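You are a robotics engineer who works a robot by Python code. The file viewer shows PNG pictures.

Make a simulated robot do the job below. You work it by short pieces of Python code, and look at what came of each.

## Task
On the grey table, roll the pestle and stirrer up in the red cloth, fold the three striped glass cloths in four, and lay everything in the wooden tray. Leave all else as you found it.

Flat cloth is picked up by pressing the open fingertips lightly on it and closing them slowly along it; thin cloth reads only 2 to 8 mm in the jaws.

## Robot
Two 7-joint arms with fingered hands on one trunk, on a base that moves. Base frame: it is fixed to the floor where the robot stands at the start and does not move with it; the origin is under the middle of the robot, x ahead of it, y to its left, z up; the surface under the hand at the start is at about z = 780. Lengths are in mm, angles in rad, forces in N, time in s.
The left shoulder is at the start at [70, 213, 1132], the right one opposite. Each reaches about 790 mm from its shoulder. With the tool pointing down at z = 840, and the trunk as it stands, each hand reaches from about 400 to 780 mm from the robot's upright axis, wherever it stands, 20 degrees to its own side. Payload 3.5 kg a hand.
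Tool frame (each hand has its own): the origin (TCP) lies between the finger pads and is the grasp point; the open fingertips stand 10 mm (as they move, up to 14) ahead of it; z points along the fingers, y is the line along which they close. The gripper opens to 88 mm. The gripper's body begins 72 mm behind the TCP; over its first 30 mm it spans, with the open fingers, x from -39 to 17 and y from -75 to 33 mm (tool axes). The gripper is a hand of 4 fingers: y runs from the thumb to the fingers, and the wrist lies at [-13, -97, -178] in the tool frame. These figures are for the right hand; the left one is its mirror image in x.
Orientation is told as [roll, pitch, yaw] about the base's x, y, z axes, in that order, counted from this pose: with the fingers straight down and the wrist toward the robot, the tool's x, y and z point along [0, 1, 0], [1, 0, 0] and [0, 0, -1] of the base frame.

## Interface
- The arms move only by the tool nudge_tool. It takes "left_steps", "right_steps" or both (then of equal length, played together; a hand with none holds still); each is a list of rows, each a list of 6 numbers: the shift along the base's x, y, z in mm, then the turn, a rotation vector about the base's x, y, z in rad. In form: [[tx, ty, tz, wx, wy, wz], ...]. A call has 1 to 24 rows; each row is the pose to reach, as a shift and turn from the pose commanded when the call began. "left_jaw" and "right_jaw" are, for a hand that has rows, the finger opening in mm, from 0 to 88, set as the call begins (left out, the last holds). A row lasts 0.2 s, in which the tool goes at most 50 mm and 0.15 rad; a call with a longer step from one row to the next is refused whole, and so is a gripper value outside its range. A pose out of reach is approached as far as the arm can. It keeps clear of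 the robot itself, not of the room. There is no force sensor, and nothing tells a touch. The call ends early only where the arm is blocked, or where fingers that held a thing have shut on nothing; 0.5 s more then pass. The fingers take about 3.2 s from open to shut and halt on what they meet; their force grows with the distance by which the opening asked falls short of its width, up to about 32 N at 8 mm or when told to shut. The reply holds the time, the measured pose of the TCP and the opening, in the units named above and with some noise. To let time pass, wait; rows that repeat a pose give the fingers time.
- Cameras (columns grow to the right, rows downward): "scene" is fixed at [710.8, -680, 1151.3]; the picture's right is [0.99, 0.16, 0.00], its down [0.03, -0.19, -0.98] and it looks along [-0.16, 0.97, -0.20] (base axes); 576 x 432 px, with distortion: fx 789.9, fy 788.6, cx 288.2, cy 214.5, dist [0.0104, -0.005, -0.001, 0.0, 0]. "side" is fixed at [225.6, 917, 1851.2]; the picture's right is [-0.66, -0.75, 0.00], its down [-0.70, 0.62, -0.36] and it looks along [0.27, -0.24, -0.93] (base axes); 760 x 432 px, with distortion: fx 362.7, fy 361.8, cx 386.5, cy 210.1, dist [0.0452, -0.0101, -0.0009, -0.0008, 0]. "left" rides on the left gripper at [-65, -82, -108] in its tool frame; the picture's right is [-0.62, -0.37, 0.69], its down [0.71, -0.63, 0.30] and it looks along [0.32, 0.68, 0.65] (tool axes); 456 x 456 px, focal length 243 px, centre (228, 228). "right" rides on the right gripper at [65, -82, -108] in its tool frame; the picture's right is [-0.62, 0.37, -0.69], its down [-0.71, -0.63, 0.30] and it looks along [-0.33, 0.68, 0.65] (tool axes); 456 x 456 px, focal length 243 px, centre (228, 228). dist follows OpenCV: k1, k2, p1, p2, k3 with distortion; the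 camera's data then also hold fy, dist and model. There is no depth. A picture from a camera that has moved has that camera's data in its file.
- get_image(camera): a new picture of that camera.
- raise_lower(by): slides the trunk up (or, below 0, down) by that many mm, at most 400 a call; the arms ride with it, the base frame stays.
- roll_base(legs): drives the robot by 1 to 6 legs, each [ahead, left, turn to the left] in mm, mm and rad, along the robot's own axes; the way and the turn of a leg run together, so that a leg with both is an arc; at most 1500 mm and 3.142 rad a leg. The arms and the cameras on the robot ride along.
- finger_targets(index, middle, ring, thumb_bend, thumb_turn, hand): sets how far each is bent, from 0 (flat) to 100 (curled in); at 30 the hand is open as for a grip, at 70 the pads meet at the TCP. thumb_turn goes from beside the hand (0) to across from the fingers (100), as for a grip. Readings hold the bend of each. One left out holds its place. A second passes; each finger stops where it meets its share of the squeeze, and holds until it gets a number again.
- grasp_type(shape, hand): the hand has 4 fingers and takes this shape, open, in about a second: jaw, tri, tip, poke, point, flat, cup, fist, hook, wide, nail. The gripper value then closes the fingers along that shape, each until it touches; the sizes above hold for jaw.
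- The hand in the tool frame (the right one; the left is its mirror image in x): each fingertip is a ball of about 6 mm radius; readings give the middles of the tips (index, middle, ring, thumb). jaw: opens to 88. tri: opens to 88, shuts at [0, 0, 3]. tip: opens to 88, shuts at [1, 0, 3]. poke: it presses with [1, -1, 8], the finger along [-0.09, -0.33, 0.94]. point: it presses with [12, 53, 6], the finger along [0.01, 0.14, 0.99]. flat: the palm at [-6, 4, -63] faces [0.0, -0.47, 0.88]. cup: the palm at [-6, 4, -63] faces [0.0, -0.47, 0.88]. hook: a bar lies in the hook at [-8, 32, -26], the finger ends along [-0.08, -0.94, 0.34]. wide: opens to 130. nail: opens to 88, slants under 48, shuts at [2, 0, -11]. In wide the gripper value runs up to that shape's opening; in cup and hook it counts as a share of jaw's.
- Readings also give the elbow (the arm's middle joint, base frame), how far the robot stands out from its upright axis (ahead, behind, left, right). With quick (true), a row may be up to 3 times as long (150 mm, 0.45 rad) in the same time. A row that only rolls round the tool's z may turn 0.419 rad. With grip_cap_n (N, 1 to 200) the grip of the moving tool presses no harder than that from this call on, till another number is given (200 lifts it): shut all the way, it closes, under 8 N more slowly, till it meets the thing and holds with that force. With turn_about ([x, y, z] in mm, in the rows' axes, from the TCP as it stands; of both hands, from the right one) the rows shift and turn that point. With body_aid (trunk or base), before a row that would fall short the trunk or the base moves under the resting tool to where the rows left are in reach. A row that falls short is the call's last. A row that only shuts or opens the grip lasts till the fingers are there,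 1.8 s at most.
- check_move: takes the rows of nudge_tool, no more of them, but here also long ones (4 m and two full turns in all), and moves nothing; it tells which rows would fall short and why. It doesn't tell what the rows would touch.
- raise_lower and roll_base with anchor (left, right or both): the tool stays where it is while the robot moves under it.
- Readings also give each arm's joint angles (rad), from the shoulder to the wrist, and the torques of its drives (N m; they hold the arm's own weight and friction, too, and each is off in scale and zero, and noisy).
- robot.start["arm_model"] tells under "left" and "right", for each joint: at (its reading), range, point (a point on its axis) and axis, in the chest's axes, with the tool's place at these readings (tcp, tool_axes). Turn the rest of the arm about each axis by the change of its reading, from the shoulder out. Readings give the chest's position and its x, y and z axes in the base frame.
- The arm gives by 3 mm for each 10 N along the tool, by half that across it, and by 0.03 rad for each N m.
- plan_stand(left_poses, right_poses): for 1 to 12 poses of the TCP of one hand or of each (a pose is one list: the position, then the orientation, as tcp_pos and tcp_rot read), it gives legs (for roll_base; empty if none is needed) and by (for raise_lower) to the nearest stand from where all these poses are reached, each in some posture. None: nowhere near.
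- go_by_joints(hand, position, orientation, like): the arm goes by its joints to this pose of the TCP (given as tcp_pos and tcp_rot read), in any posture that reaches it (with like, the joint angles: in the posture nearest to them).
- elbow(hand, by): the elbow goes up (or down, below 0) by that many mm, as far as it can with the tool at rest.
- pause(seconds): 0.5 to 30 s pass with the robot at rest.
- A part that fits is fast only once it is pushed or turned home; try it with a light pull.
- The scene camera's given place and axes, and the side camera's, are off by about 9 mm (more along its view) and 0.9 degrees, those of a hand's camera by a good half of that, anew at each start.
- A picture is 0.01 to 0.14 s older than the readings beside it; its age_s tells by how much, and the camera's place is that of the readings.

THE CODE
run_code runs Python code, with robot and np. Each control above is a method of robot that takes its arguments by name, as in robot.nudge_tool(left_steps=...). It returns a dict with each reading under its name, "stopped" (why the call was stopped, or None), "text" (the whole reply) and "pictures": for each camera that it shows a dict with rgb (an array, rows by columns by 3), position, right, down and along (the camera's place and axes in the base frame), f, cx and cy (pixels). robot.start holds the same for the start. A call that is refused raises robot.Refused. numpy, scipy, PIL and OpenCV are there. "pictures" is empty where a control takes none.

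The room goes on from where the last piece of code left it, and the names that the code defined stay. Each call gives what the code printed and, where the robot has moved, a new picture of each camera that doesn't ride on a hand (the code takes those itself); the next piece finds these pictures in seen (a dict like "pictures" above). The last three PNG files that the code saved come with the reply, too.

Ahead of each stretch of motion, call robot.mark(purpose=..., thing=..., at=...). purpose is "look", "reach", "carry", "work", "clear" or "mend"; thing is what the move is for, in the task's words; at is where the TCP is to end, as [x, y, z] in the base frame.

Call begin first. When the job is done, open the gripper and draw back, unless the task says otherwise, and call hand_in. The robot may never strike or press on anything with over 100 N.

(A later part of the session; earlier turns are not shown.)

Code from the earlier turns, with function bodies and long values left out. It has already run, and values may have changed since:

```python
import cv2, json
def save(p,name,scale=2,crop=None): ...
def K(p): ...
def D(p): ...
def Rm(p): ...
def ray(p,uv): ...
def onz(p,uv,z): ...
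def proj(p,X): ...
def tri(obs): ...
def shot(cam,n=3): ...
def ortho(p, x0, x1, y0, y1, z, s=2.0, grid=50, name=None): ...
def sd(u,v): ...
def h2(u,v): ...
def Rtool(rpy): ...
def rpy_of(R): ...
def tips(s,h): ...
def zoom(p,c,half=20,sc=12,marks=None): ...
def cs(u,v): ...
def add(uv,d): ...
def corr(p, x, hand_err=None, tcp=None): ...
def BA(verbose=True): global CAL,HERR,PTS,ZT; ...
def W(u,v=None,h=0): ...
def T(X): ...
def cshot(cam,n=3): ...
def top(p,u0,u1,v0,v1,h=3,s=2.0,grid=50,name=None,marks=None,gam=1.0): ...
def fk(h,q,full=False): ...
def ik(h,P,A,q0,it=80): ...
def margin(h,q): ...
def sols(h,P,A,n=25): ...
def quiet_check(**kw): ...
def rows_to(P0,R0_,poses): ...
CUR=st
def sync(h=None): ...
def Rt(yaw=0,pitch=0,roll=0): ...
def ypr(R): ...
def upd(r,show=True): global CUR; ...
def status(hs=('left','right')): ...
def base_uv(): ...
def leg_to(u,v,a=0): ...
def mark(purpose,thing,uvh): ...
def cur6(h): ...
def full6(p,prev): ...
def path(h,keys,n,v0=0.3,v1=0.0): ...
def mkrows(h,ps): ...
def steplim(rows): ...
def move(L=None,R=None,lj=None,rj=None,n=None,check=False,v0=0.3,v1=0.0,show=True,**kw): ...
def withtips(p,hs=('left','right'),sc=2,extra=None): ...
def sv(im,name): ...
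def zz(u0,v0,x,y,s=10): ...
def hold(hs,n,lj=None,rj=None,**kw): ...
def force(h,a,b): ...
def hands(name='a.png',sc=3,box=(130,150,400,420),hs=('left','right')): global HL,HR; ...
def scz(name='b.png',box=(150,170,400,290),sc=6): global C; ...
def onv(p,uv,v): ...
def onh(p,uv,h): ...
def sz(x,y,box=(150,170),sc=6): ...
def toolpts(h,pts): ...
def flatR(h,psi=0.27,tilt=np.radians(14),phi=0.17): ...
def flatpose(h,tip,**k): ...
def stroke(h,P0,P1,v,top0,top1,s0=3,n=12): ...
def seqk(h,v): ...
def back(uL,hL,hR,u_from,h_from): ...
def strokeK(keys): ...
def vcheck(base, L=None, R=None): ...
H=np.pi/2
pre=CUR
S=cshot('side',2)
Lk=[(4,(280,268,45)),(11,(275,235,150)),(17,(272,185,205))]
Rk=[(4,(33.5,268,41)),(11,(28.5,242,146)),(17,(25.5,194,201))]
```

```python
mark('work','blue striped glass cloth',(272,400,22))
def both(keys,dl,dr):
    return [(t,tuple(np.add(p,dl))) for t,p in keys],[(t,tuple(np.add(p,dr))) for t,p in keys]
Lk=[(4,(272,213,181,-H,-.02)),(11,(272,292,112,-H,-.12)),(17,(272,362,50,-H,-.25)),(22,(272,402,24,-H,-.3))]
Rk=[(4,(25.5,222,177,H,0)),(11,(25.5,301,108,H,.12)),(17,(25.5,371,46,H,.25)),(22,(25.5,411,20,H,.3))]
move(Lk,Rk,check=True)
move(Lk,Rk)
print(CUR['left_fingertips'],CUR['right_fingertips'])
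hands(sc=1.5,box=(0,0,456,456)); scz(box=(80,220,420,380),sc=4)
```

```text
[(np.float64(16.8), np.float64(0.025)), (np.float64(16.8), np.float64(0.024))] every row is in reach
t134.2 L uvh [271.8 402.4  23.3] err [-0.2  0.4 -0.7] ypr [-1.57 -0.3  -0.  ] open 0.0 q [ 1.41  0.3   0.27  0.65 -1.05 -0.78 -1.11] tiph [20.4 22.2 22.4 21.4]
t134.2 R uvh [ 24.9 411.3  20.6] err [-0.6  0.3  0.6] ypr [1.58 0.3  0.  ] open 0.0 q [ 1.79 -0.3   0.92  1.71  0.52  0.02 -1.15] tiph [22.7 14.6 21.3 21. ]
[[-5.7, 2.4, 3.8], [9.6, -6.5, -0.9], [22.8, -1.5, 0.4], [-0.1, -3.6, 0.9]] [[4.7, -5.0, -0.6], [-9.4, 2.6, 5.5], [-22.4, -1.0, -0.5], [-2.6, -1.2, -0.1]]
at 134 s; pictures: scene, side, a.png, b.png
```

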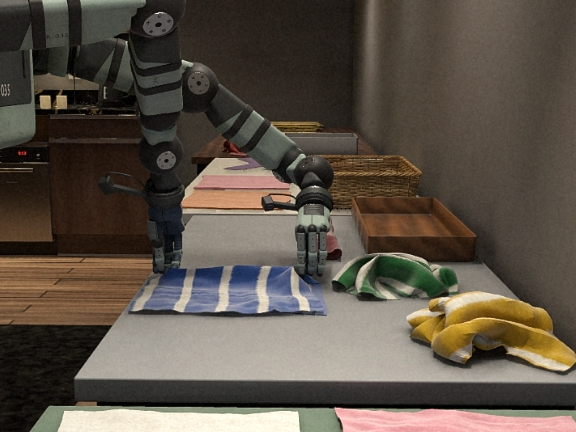

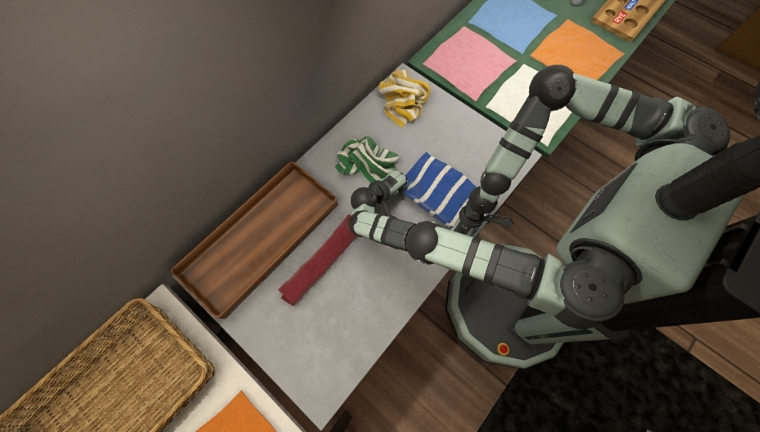

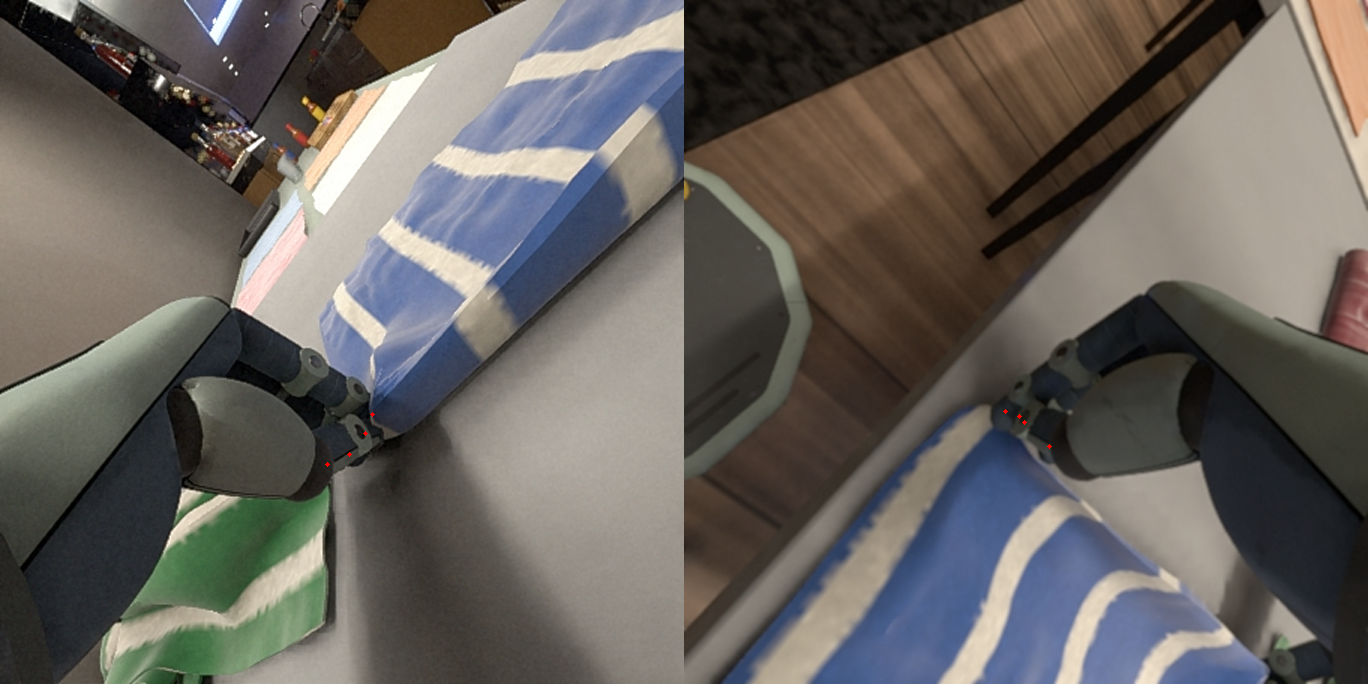

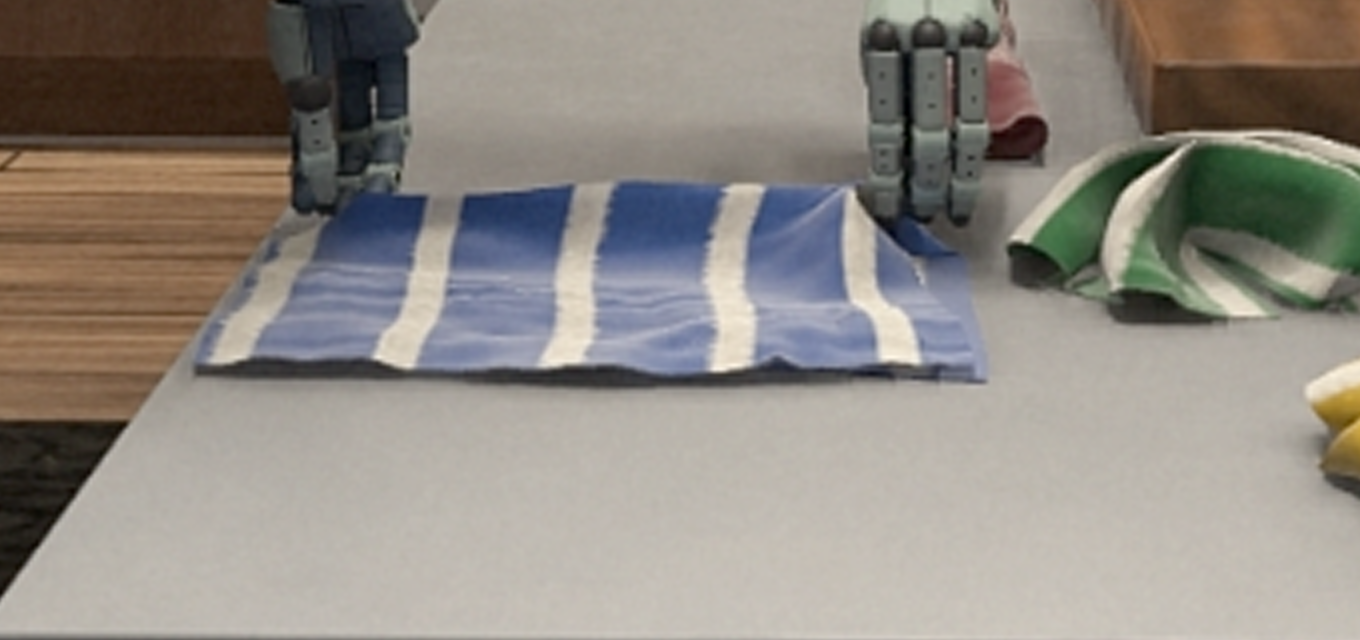

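```python
mark('clear','blue striped glass cloth',(272,425,50))
move([(4,(272,414,24)),(7,(272,426,40))],[(4,(25.5,423,20)),(7,(25.5,432,38,H,.25))],lj=26,rj=26,v1=.8,show=False)
mark('reach','blue striped glass cloth',(150,395,10))
Lk=[(3,(265,430,75,-H+.12,-.25)),(10,(205,430,105,-.85,-.1)),(17,(150,405,75,-.28,-.02))]
Rk=[(3,(28,420,72,H-.12,.2)),(10,(85,310,105,.85,.05)),(17,(150,245,75,.28,-.02))]
move(Lk,Rk,check=True)
move(Lk,Rk,lj=50,rj=50,v0=.8)
hands(sc=1.5,box=(0,0,456,456)); S=cshot('side',3)
sv(np.hstack([top(p,-10,320,200,460,4,2.3,gam=.8) for p in(HL,HR,S)]),'b.png')
```

```text
[(np.float64(14.9), np.float64(0.109)), (np.float64(22.1), np.float64(0.109))] every row is in reach
t140.7 L uvh [149.7 405.8  74.3] err [-0.3  0.8 -0.7] ypr [-0.29 -0.02 -0.  ] open 48.4 q [ 2.23 -0.16  0.05  2.26 -0.16  0.7  -0.17] tiph [72.1 72.  74.6 70.8]
t140.7 R uvh [149.6 246.3  75.7] err [-0.4  1.3  0.7] ypr [ 0.28 -0.02  0.  ] open 49.6 q [ 1.82  0.26  0.98  2.12  0.93  0.72 -0.11] tiph [74.4 73.2 76.  71.9]
at 141 s; pictures: scene, side, a.png, b.png
```

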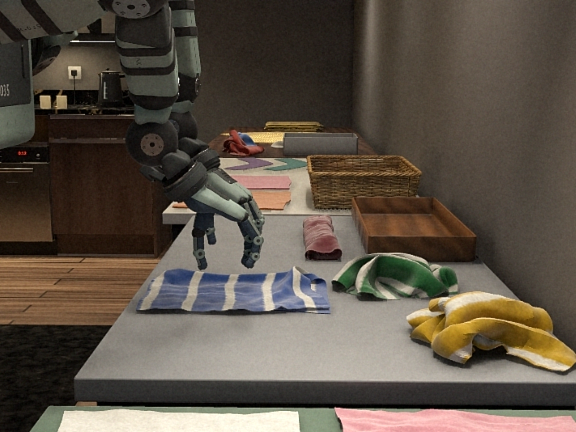

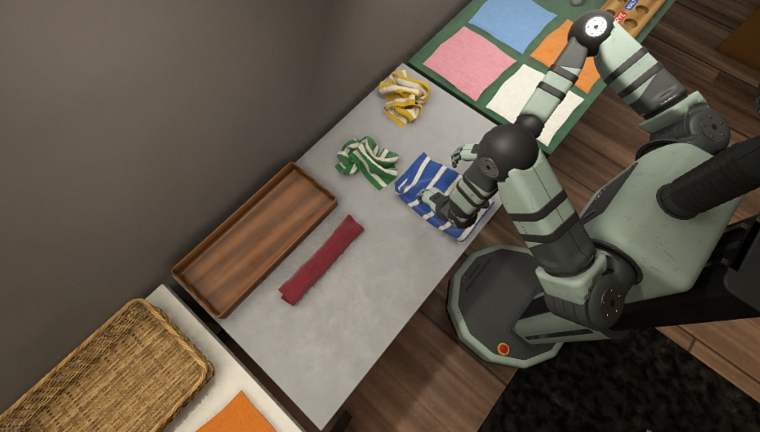

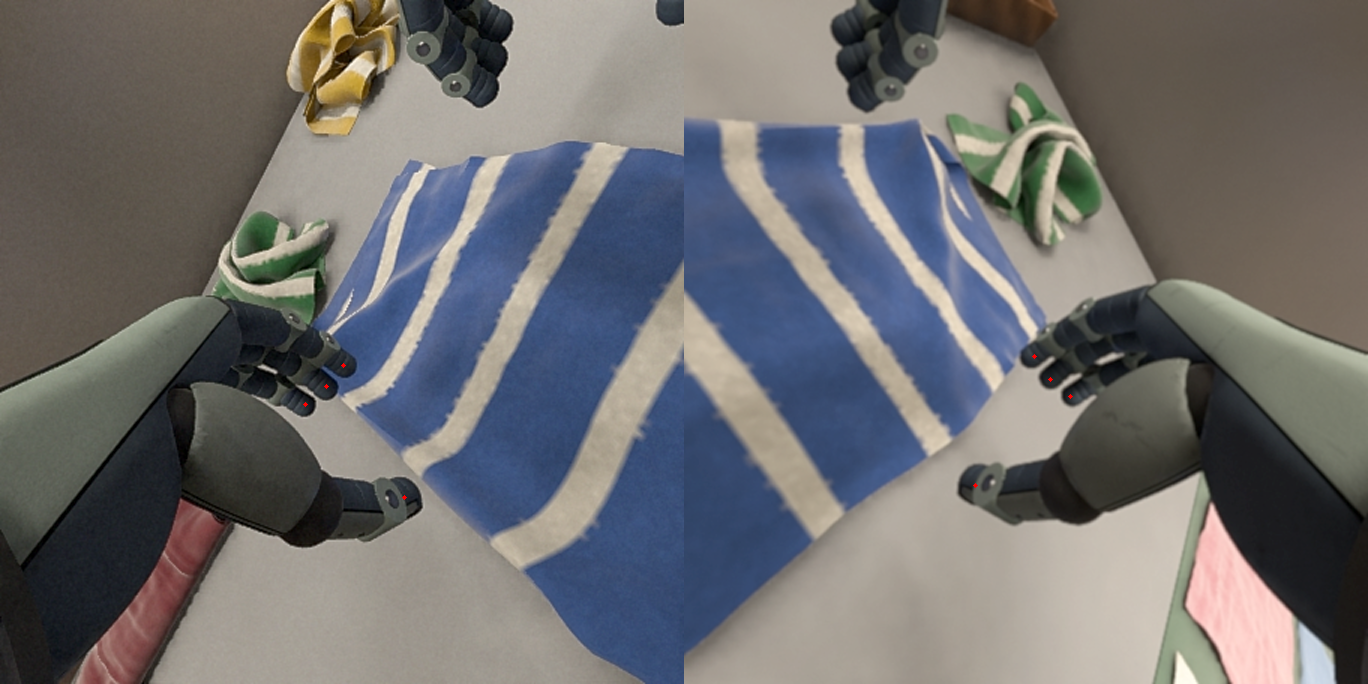

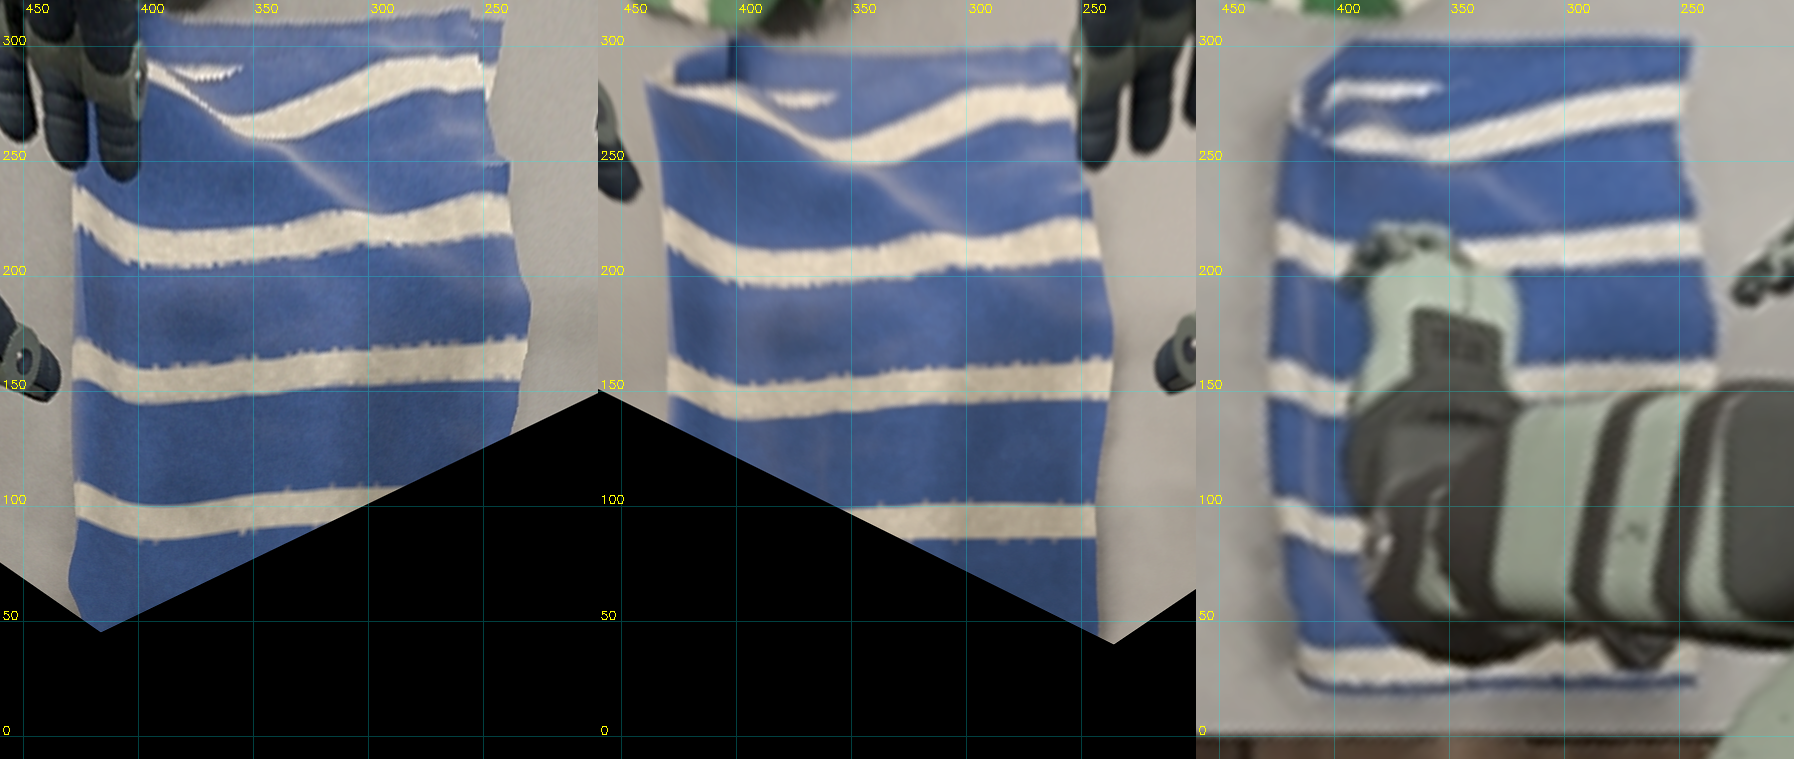

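```python
scz(box=(120,240,350,325),sc=6)
sv(np.hstack([withtips(HL,[],6)[600:1600,1000:1800],withtips(HR,[],6)[400:1400,750:1550]]),'a.png')
```

```text
at 141 s; pictures: b.png, a.png
```

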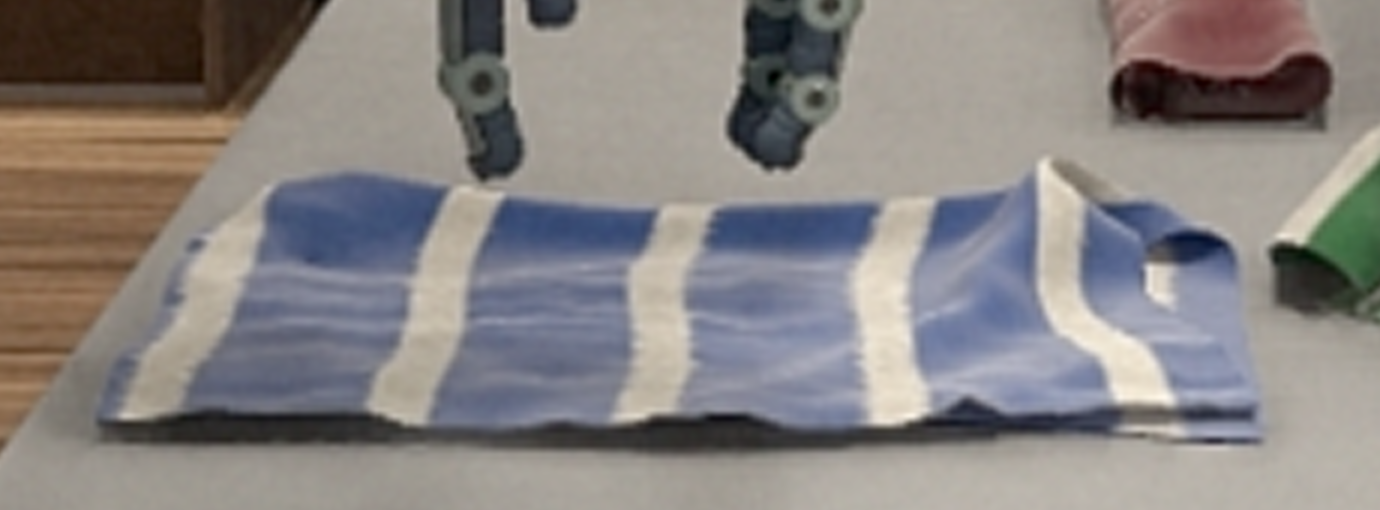

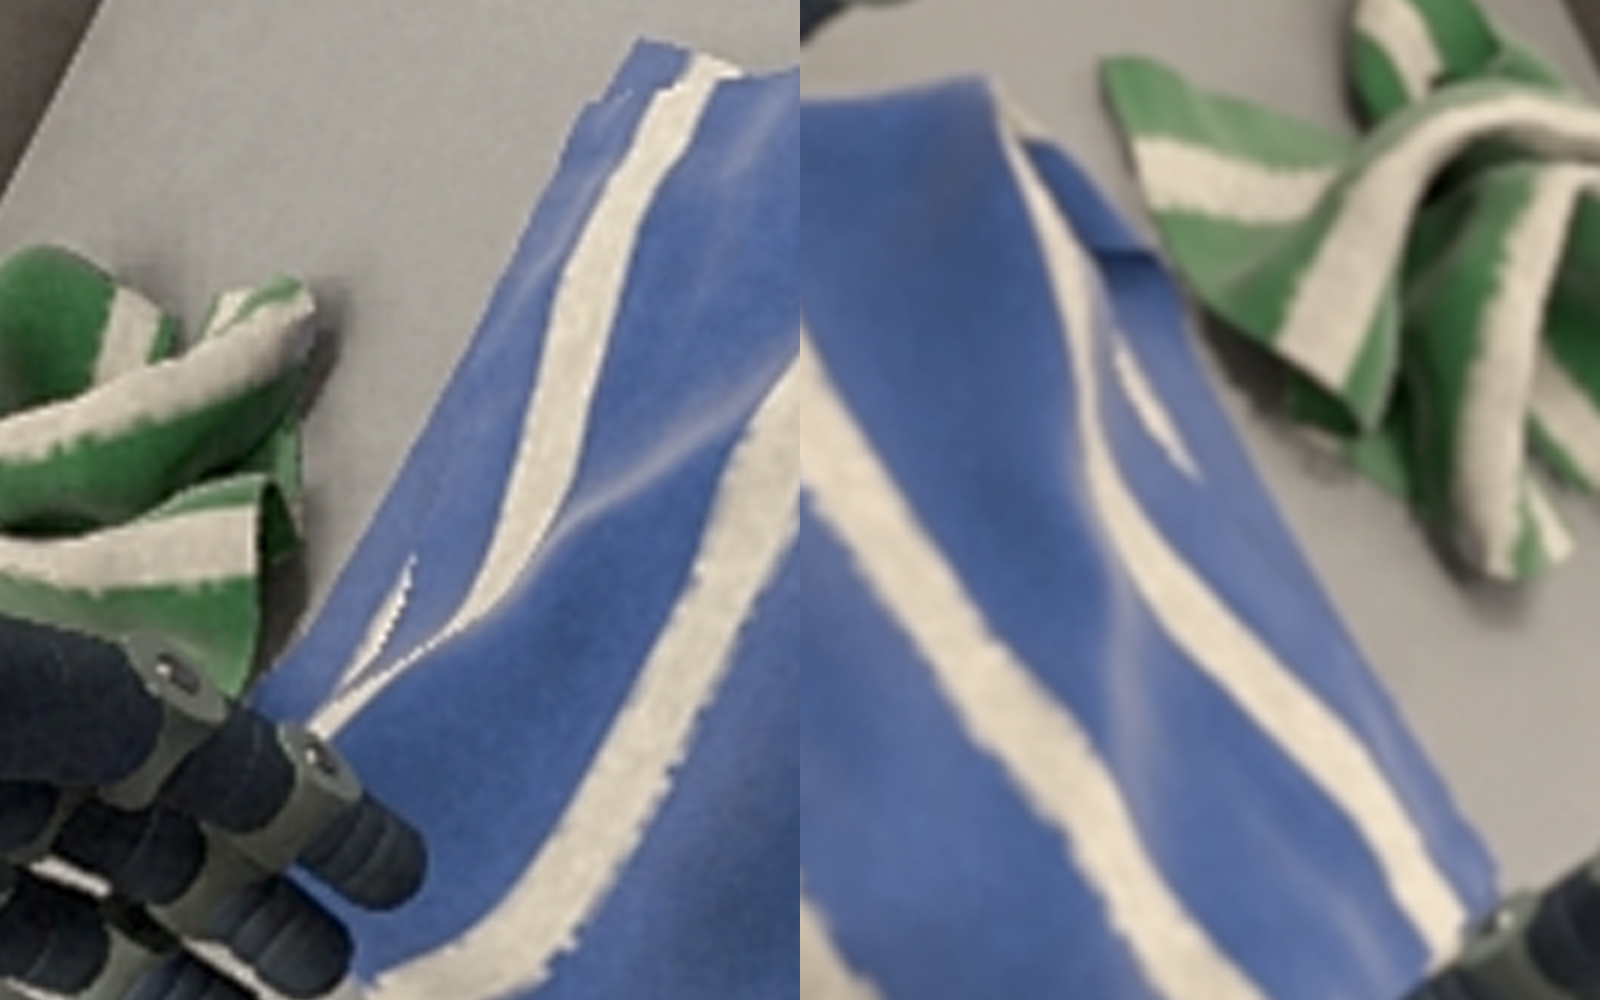

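```python
sync(); pre=CUR
Lk=[(4,(162,401,35,-.3,-.02,-.03)),(9,(165,400,8.5,-.3,-.02,-.03))]
Rk=[(4,(156,270,35,.3,-.02,.03)),(9,(158,276,7,.3,-.02,.03))]
move(Lk,Rk,check=True)
move(Lk,Rk)
for h in('left','right'): print(force(h,pre,CUR)[0],CUR[h+'_fingertips'])
hands(sc=1.5,box=(0,0,456,456))
```

```text
[(np.float64(12.8), np.float64(0.011)), (np.float64(14.8), np.float64(0.012))] every row is in reach
t143.0 L uvh [165.4 399.6  12.2] err [ 0.4 -0.4  3.7] ypr [-0.3  -0.02 -0.03] open 49.3 q [ 1.99 -0.14  0.03  2.05 -0.19  0.73 -0.21] tiph [10.1  9.8 11.9  9.3]
t143.0 R uvh [158.2 275.4  10.2] err [ 0.2 -0.6  3.2] ypr [ 0.3  -0.02  0.03] open 49.8 q [ 1.63  0.18  0.92  1.9   0.72  0.78 -0.32] tiph [8.8 7.4 9.8 7. ]
[ 1.3 -0.1  3.7] [[-4.7, 31.4, 2.9], [8.5, 29.8, 2.8], [22.4, 30.8, 0.4], [0.1, -32.5, 2.2]]
[ 0.6 -0.4  6.1] [[4.2, 31.9, 2.0], [-9.7, 30.5, 3.1], [-23.0, 30.6, 0.3], [-0.4, -32.0, 2.6]]
at 143 s; pictures: scene, side, a.png
```

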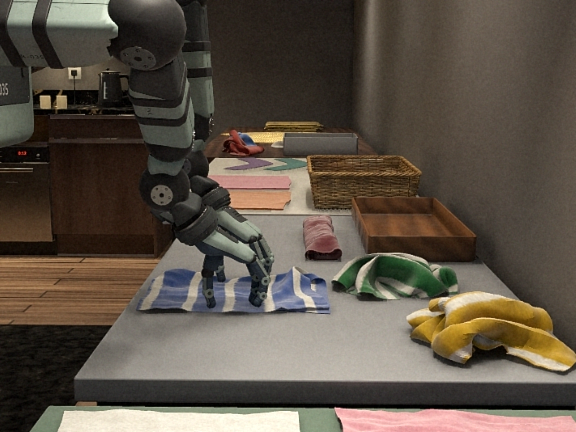

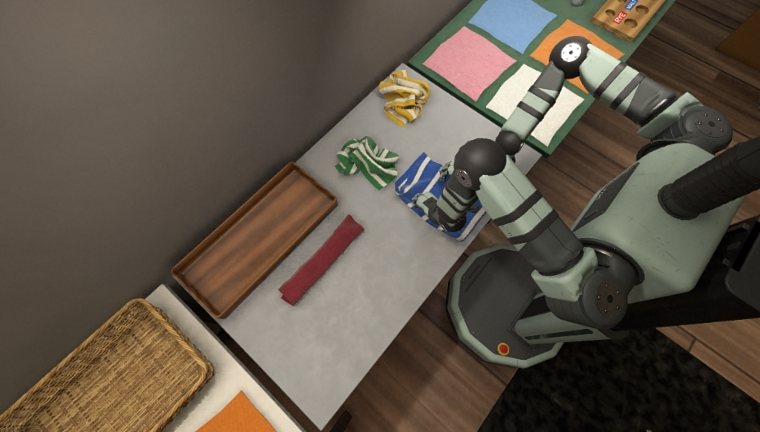

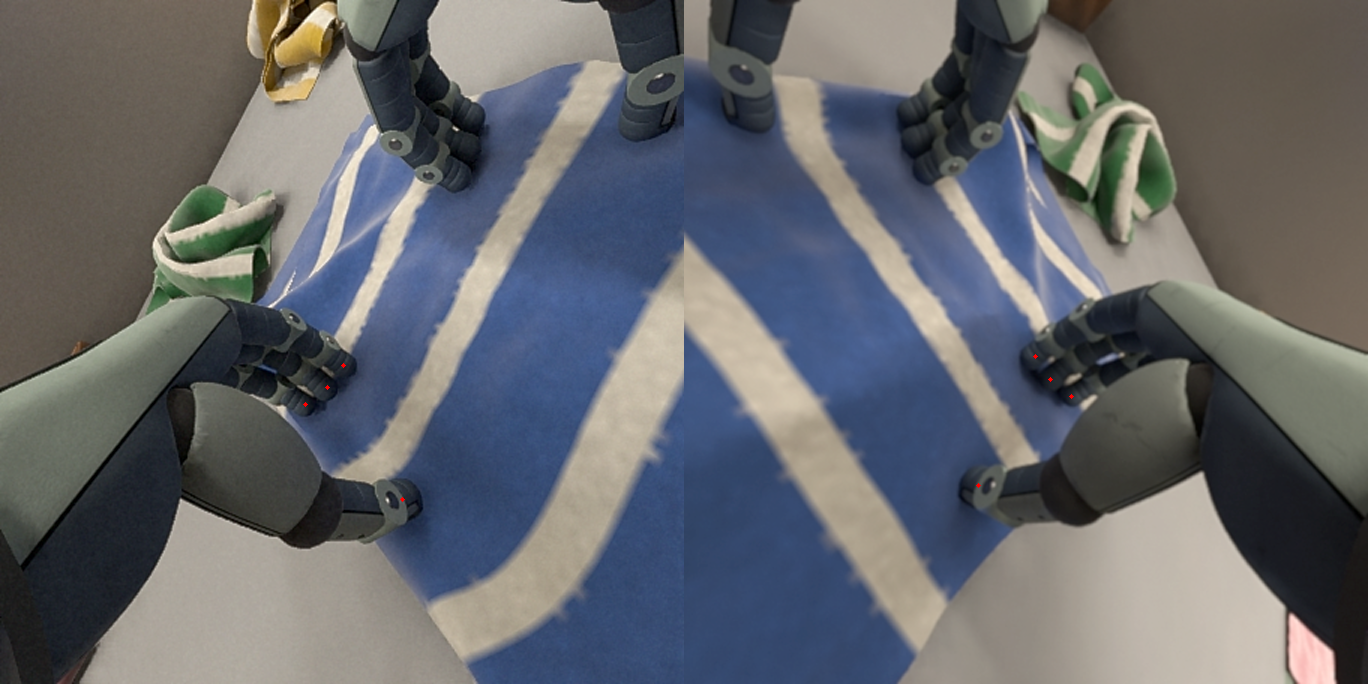

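```python
mark('work','blue striped glass cloth',(165,400,165))
hold('lr',11,lj=0,rj=0,grip_cap_n=18)
for h in('left','right'): print(force(h,pre,CUR)[0],CUR[h+'_fingertips'])
hands(sc=1.5,box=(0,0,456,456)); scz(box=(120,240,350,325),sc=6)
```

```text
t147.9 L uvh [166.1 398.7  12.8] err [ 1.1 -1.3  4.3] ypr [-0.3  -0.02 -0.03] open 0.0 q [ 1.99 -0.14  0.03  2.05 -0.2   0.72 -0.21] tiph [10.   9.9 11.4  9.7]
t147.9 R uvh [157.7 276.8  11. ] err [-0.3  0.8  4. ] ypr [ 0.3  -0.02  0.03] open 0.0 q [ 1.63  0.19  0.92  1.9   0.71  0.78 -0.32] tiph [ 7.3  8.7 10.7  8.8]
[ 3.4 -1.9  4.5] [[-6.3, 2.1, 3.1], [8.6, -0.7, 2.6], [22.3, -0.5, 0.7], [0.0, -11.7, 2.9]]
[-1.6  0.7  8.5] [[4.4, 2.9, 3.9], [-9.8, 1.2, 2.0], [-23.4, -0.7, -0.4], [-0.9, -10.2, 2.0]]
at 148 s; pictures: scene, side, a.png, b.png
```

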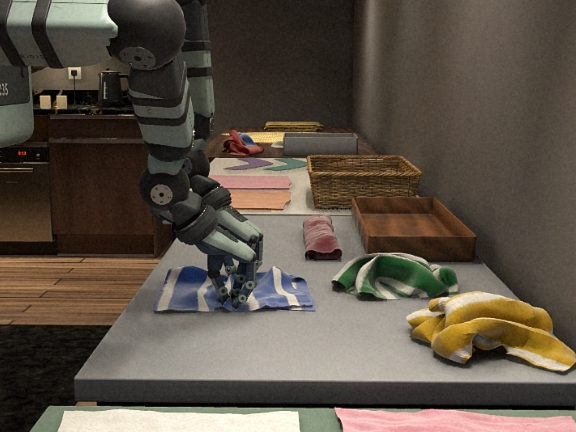

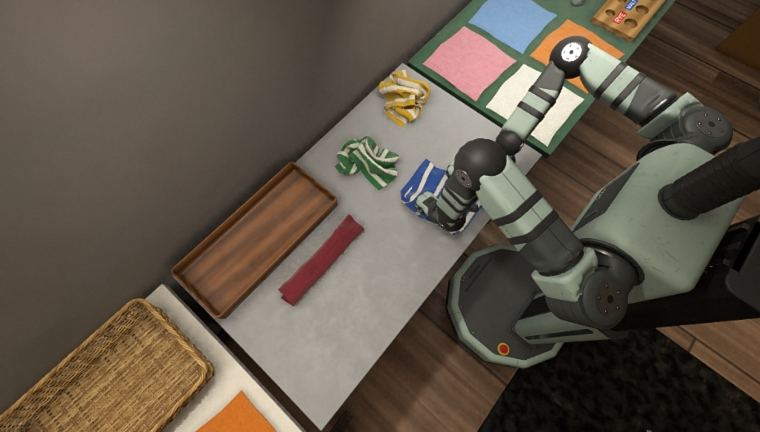

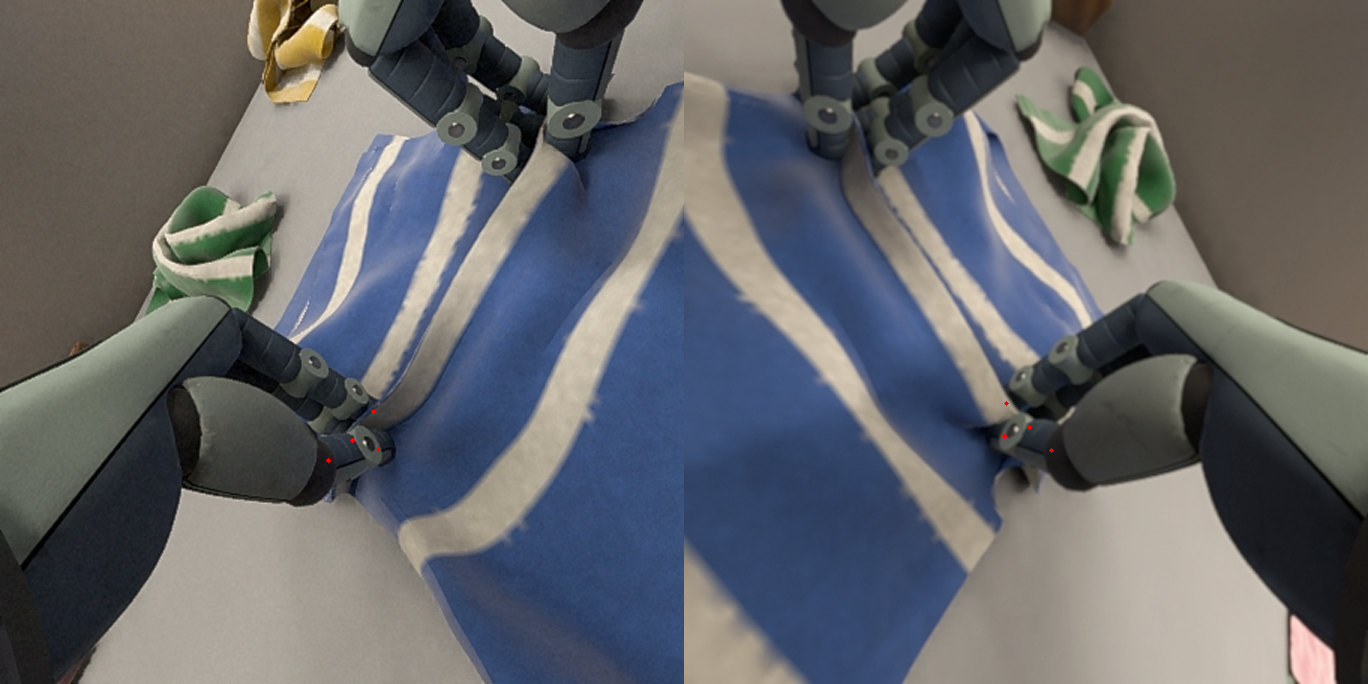

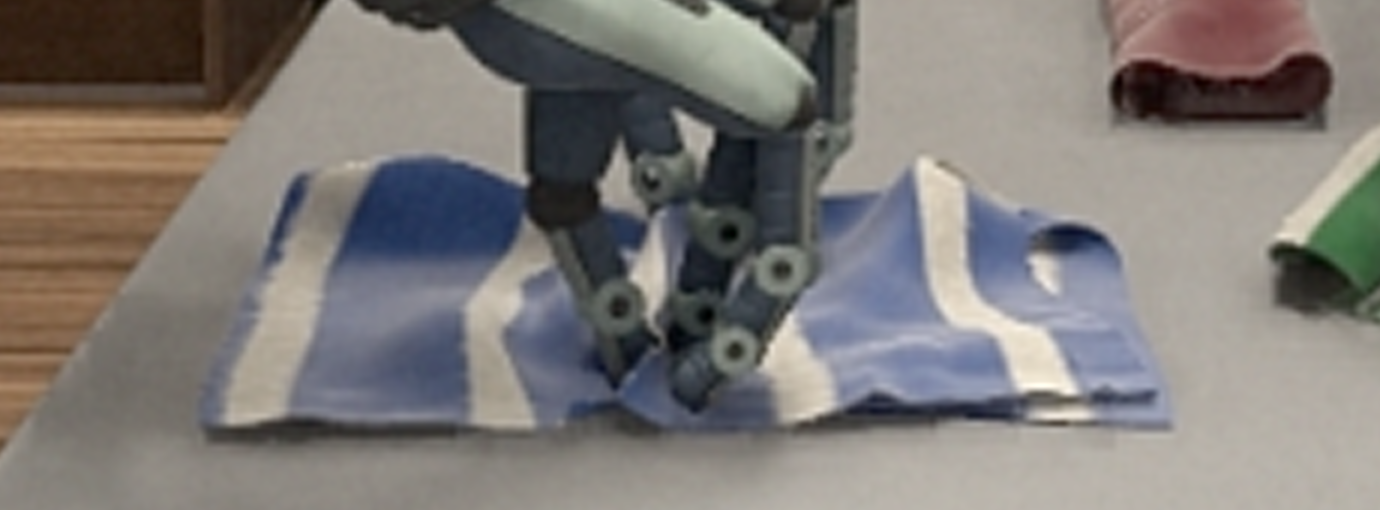

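```python
Lk=[(4,(166,400,42)),(10,(180,400,125)),(15,(215,400,175))]
Rk=[(4,(159,276,40)),(10,(173,276,123)),(15,(208,276,173))]
move(Lk,Rk)
print(CUR['left_fingertips'],CUR['right_fingertips'])
hands(sc=1.5,box=(0,0,456,456)); scz(box=(160,150,380,330),sc=4)
```

```text
t151.3 L uvh [215.1 399.2 175.6] err [ 0.1 -0.8  0.6] ypr [-0.29 -0.01 -0.04] open 0.0 q [ 2.52 -0.11  0.05  2.11 -0.19  0.25 -0.14] tiph [172.8 171.1 174.7 172.2]
t151.3 R uvh [208.  275.9 173.1] err [ 0.  -0.1  0.1] ypr [ 0.3  -0.02  0.03] open 0.0 q [ 1.98  0.29  1.16  1.94  0.98  0.38 -0.25] tiph [169.  169.7 172.8 170.8]
[[-6.3, 2.1, 3.1], [10.2, -0.1, 4.1], [23.2, -1.3, 0.1], [-1.0, -9.8, 3.3]] [[6.6, 1.7, 4.3], [-11.0, 0.7, 3.1], [-23.4, -0.7, -0.4], [0.1, -9.3, 2.1]]
at 153 s; pictures: scene, side, a.png, b.png
```

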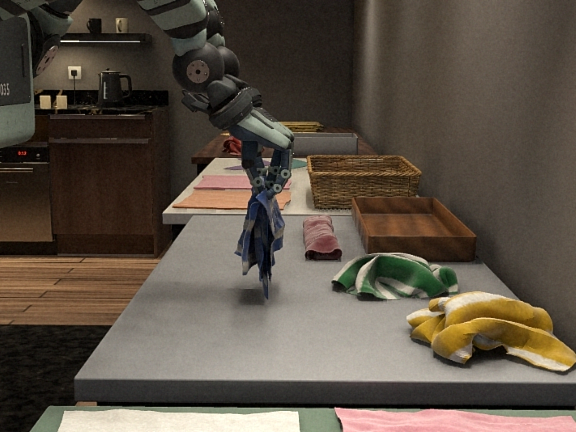

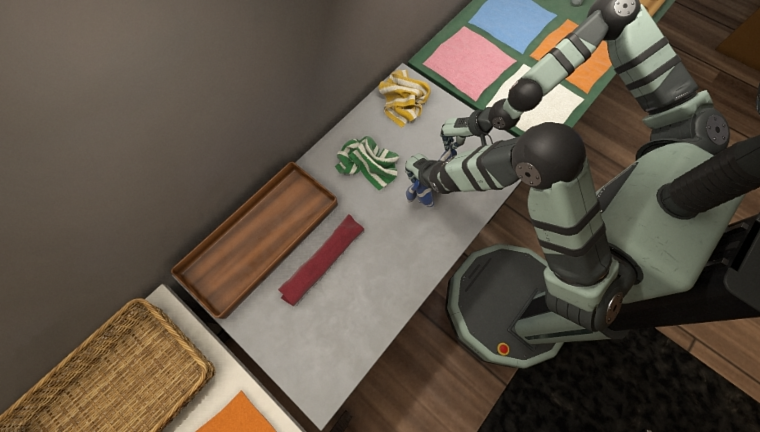

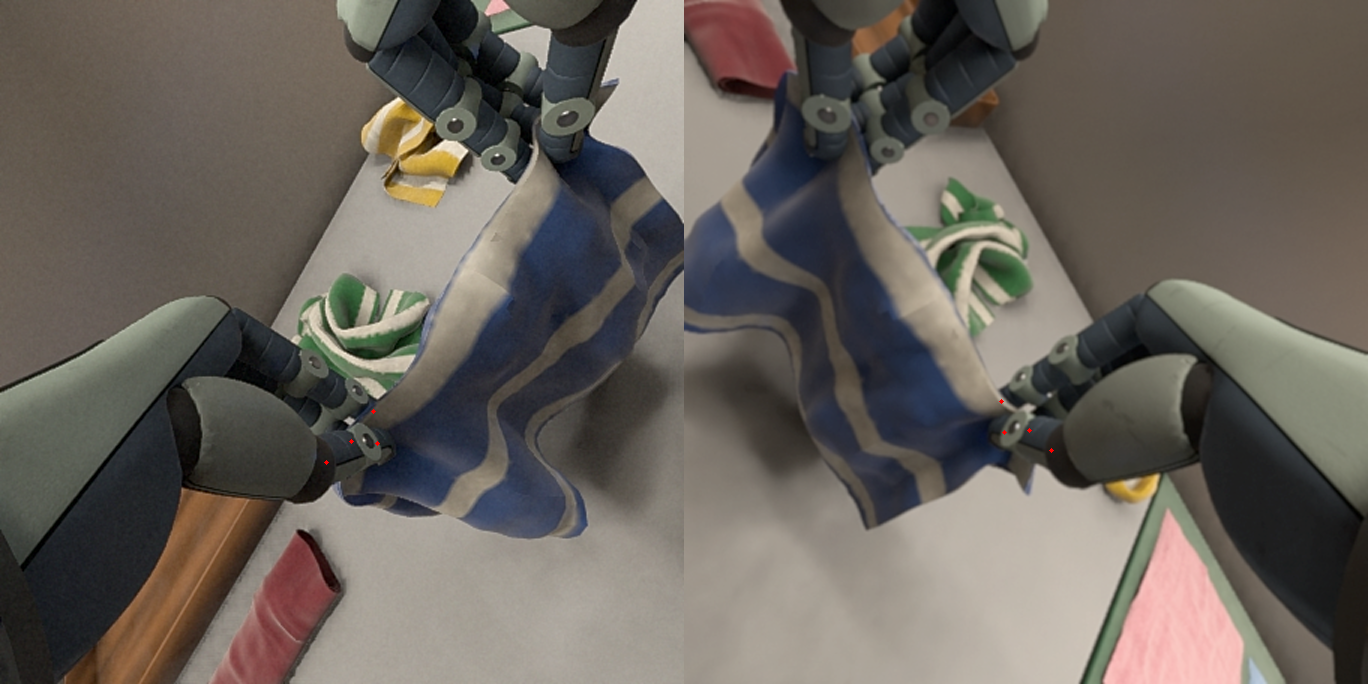

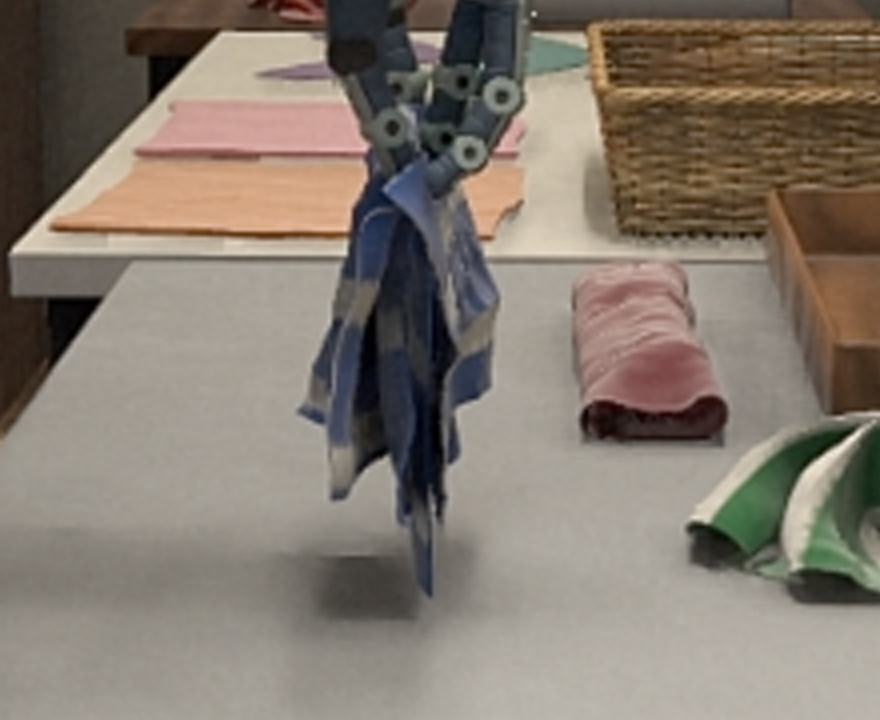

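```python
C=cshot('scene',8); S=cshot('side',5)
a=cv2.resize((255*(C['rgb'][175:310,220:300]/255.)**0.55).astype(np.uint8),None,fx=8,fy=8,interpolation=cv2.INTER_LANCZOS4)
b=cv2.resize((255*(S['rgb'][130:220,385:475]/255.)**0.6).astype(np.uint8),None,fx=12,fy=12,interpolation=cv2.INTER_LANCZOS4)
sv(np.hstack([a,b]),'a.png')
for xy in [(430,595),(335,497),(400,520),(300,412),(492,385)]: print(xy,[onv(C,sz(*xy,(160,150),4),v) for v in (250,330,420)])
def h15(x,y): return ((x+.5)/1.5-.5,(y+.5)/1.5-.5)
print(T(tri([(HR,h15(868-684,529)),(C,sz(335,497,(160,150),4))])[0]),T(tri([(HL,h15(586,525)),(C,sz(300,412,(160,150),4))])[0]))
```

```text
(430, 595) [array([211.2, 250. ,  21.3]), array([208.2, 330. ,  -2.3]), array([204.9, 420. , -28.8])]
(335, 497) [array([177.2, 250. ,  57.6]), array([171.8, 330. ,  36.7]), array([165.7, 420. ,  13.1])]
(400, 520) [array([200.4, 250. ,  49.2]), array([196.7, 330. ,  27.7]), array([192.6, 420. ,   3.4])]
(300, 412) [array([164.9, 250. ,  88.8]), array([158.6, 330. ,  70.2]), array([151.5, 420. ,  49.2])]
(492, 385) [array([233.4, 250. ,  99. ]), array([232.1, 330. ,  81.1]), array([230.6, 420. ,  61. ])]
[176.2017986  250.28471528  57.23584686] [155.93796738 393.02487381  55.92208669]
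at 153 s; pictures: a.png
```

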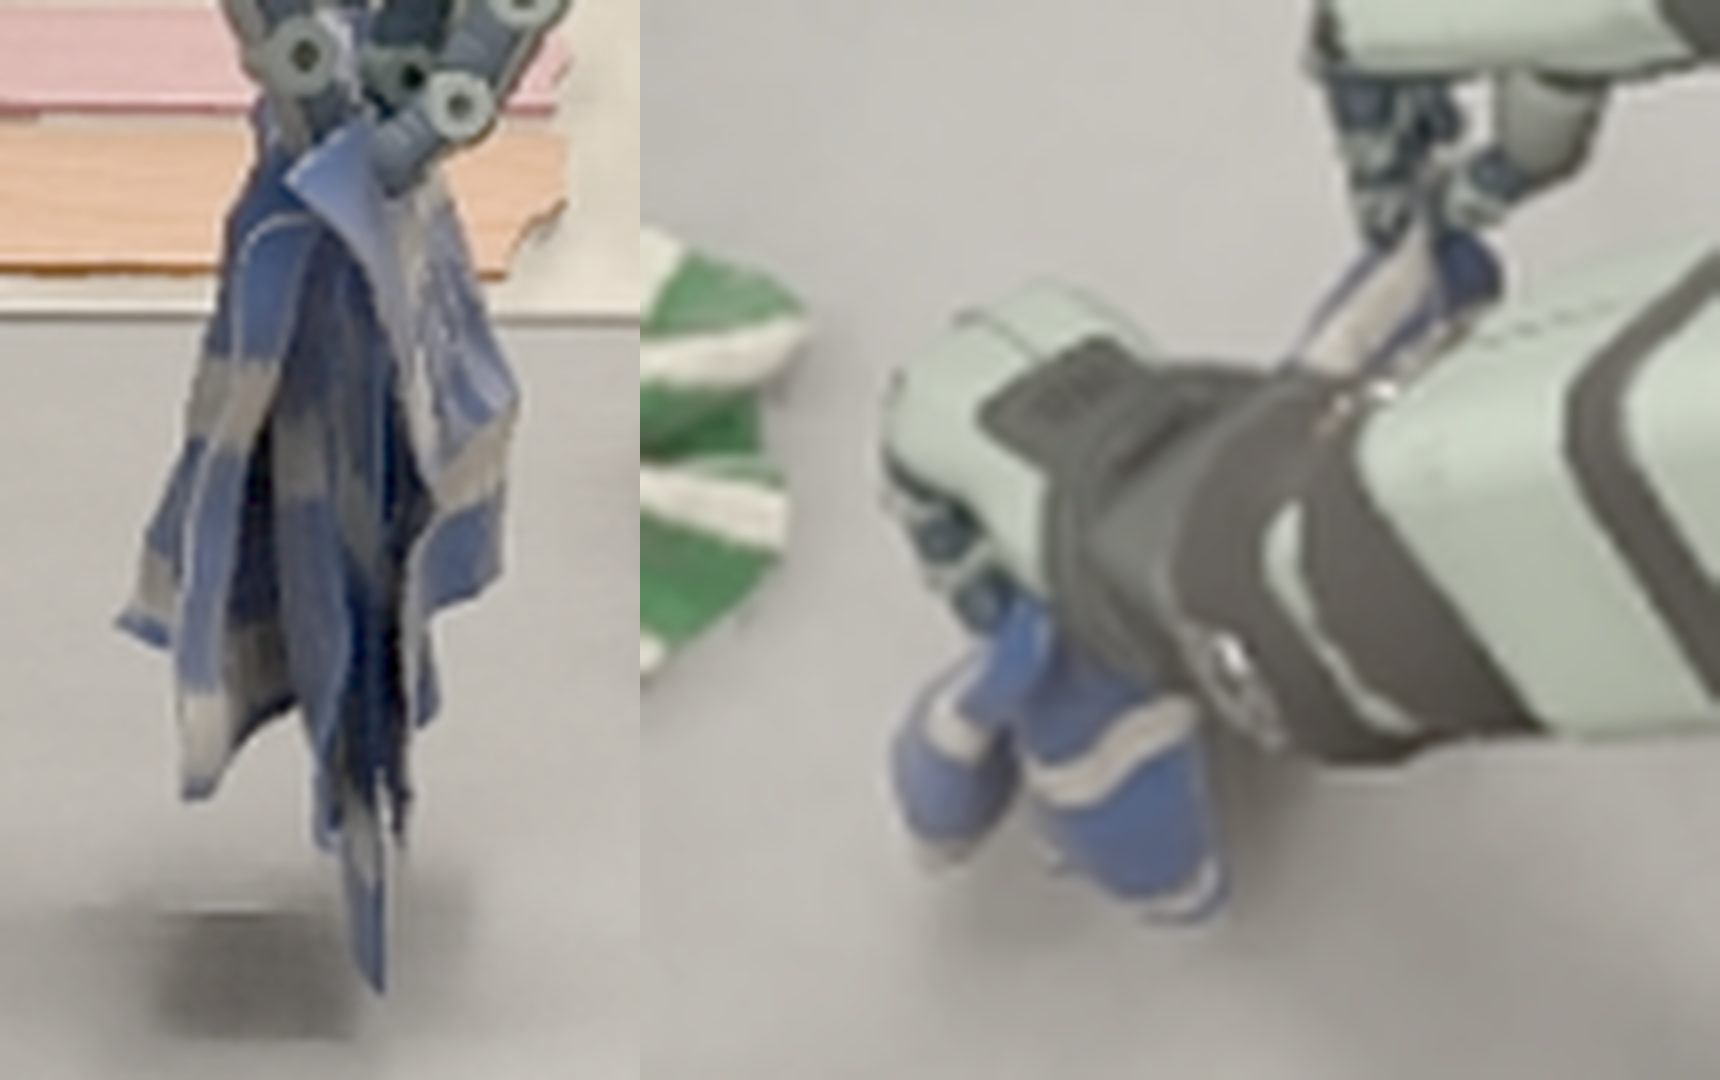

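```python
move([(5,(222,400,215))],[(5,(215,276,213))])
print(CUR['left_fingertips'],CUR['right_fingertips'])
C=cshot('scene',12); S=cshot('side',6)
a=cv2.resize((255*(C['rgb'][150:310,220:310]/255.)**0.5).astype(np.uint8),None,fx=7,fy=7,interpolation=cv2.INTER_LANCZOS4)
b=cv2.resize((255*(S['rgb'][120:232,380:470]/255.)**0.6).astype(np.uint8),None,fx=10,fy=10,interpolation=cv2.INTER_LANCZOS4)
sv(np.hstack([a,b]),'b.png'); hands(sc=1.5,box=(0,0,456,456))
```

```text
t154.0 L uvh [221.7 399.2 215. ] err [-0.3 -0.8  0. ] ypr [-0.29 -0.02 -0.03] open 0.0 q [ 2.62 -0.1   0.06  2.09 -0.19  0.13 -0.12] tiph [212.2 210.5 214.1 211.6]
t154.0 R uvh [214.9 275.8 212.6] err [-0.1 -0.2 -0.4] ypr [ 0.3  -0.02  0.03] open 0.0 q [ 2.07  0.3   1.2   1.92  1.01  0.27 -0.25] tiph [208.5 209.2 212.4 210.3]
[[-6.3, 2.1, 3.1], [10.2, -0.1, 4.1], [23.2, -1.3, 0.1], [-1.0, -9.8, 3.3]] [[6.6, 1.7, 4.3], [-11.0, 0.7, 3.1], [-23.4, -0.7, -0.4], [0.1, -9.3, 2.1]]
at 154 s; pictures: scene, side, b.png, a.png
```

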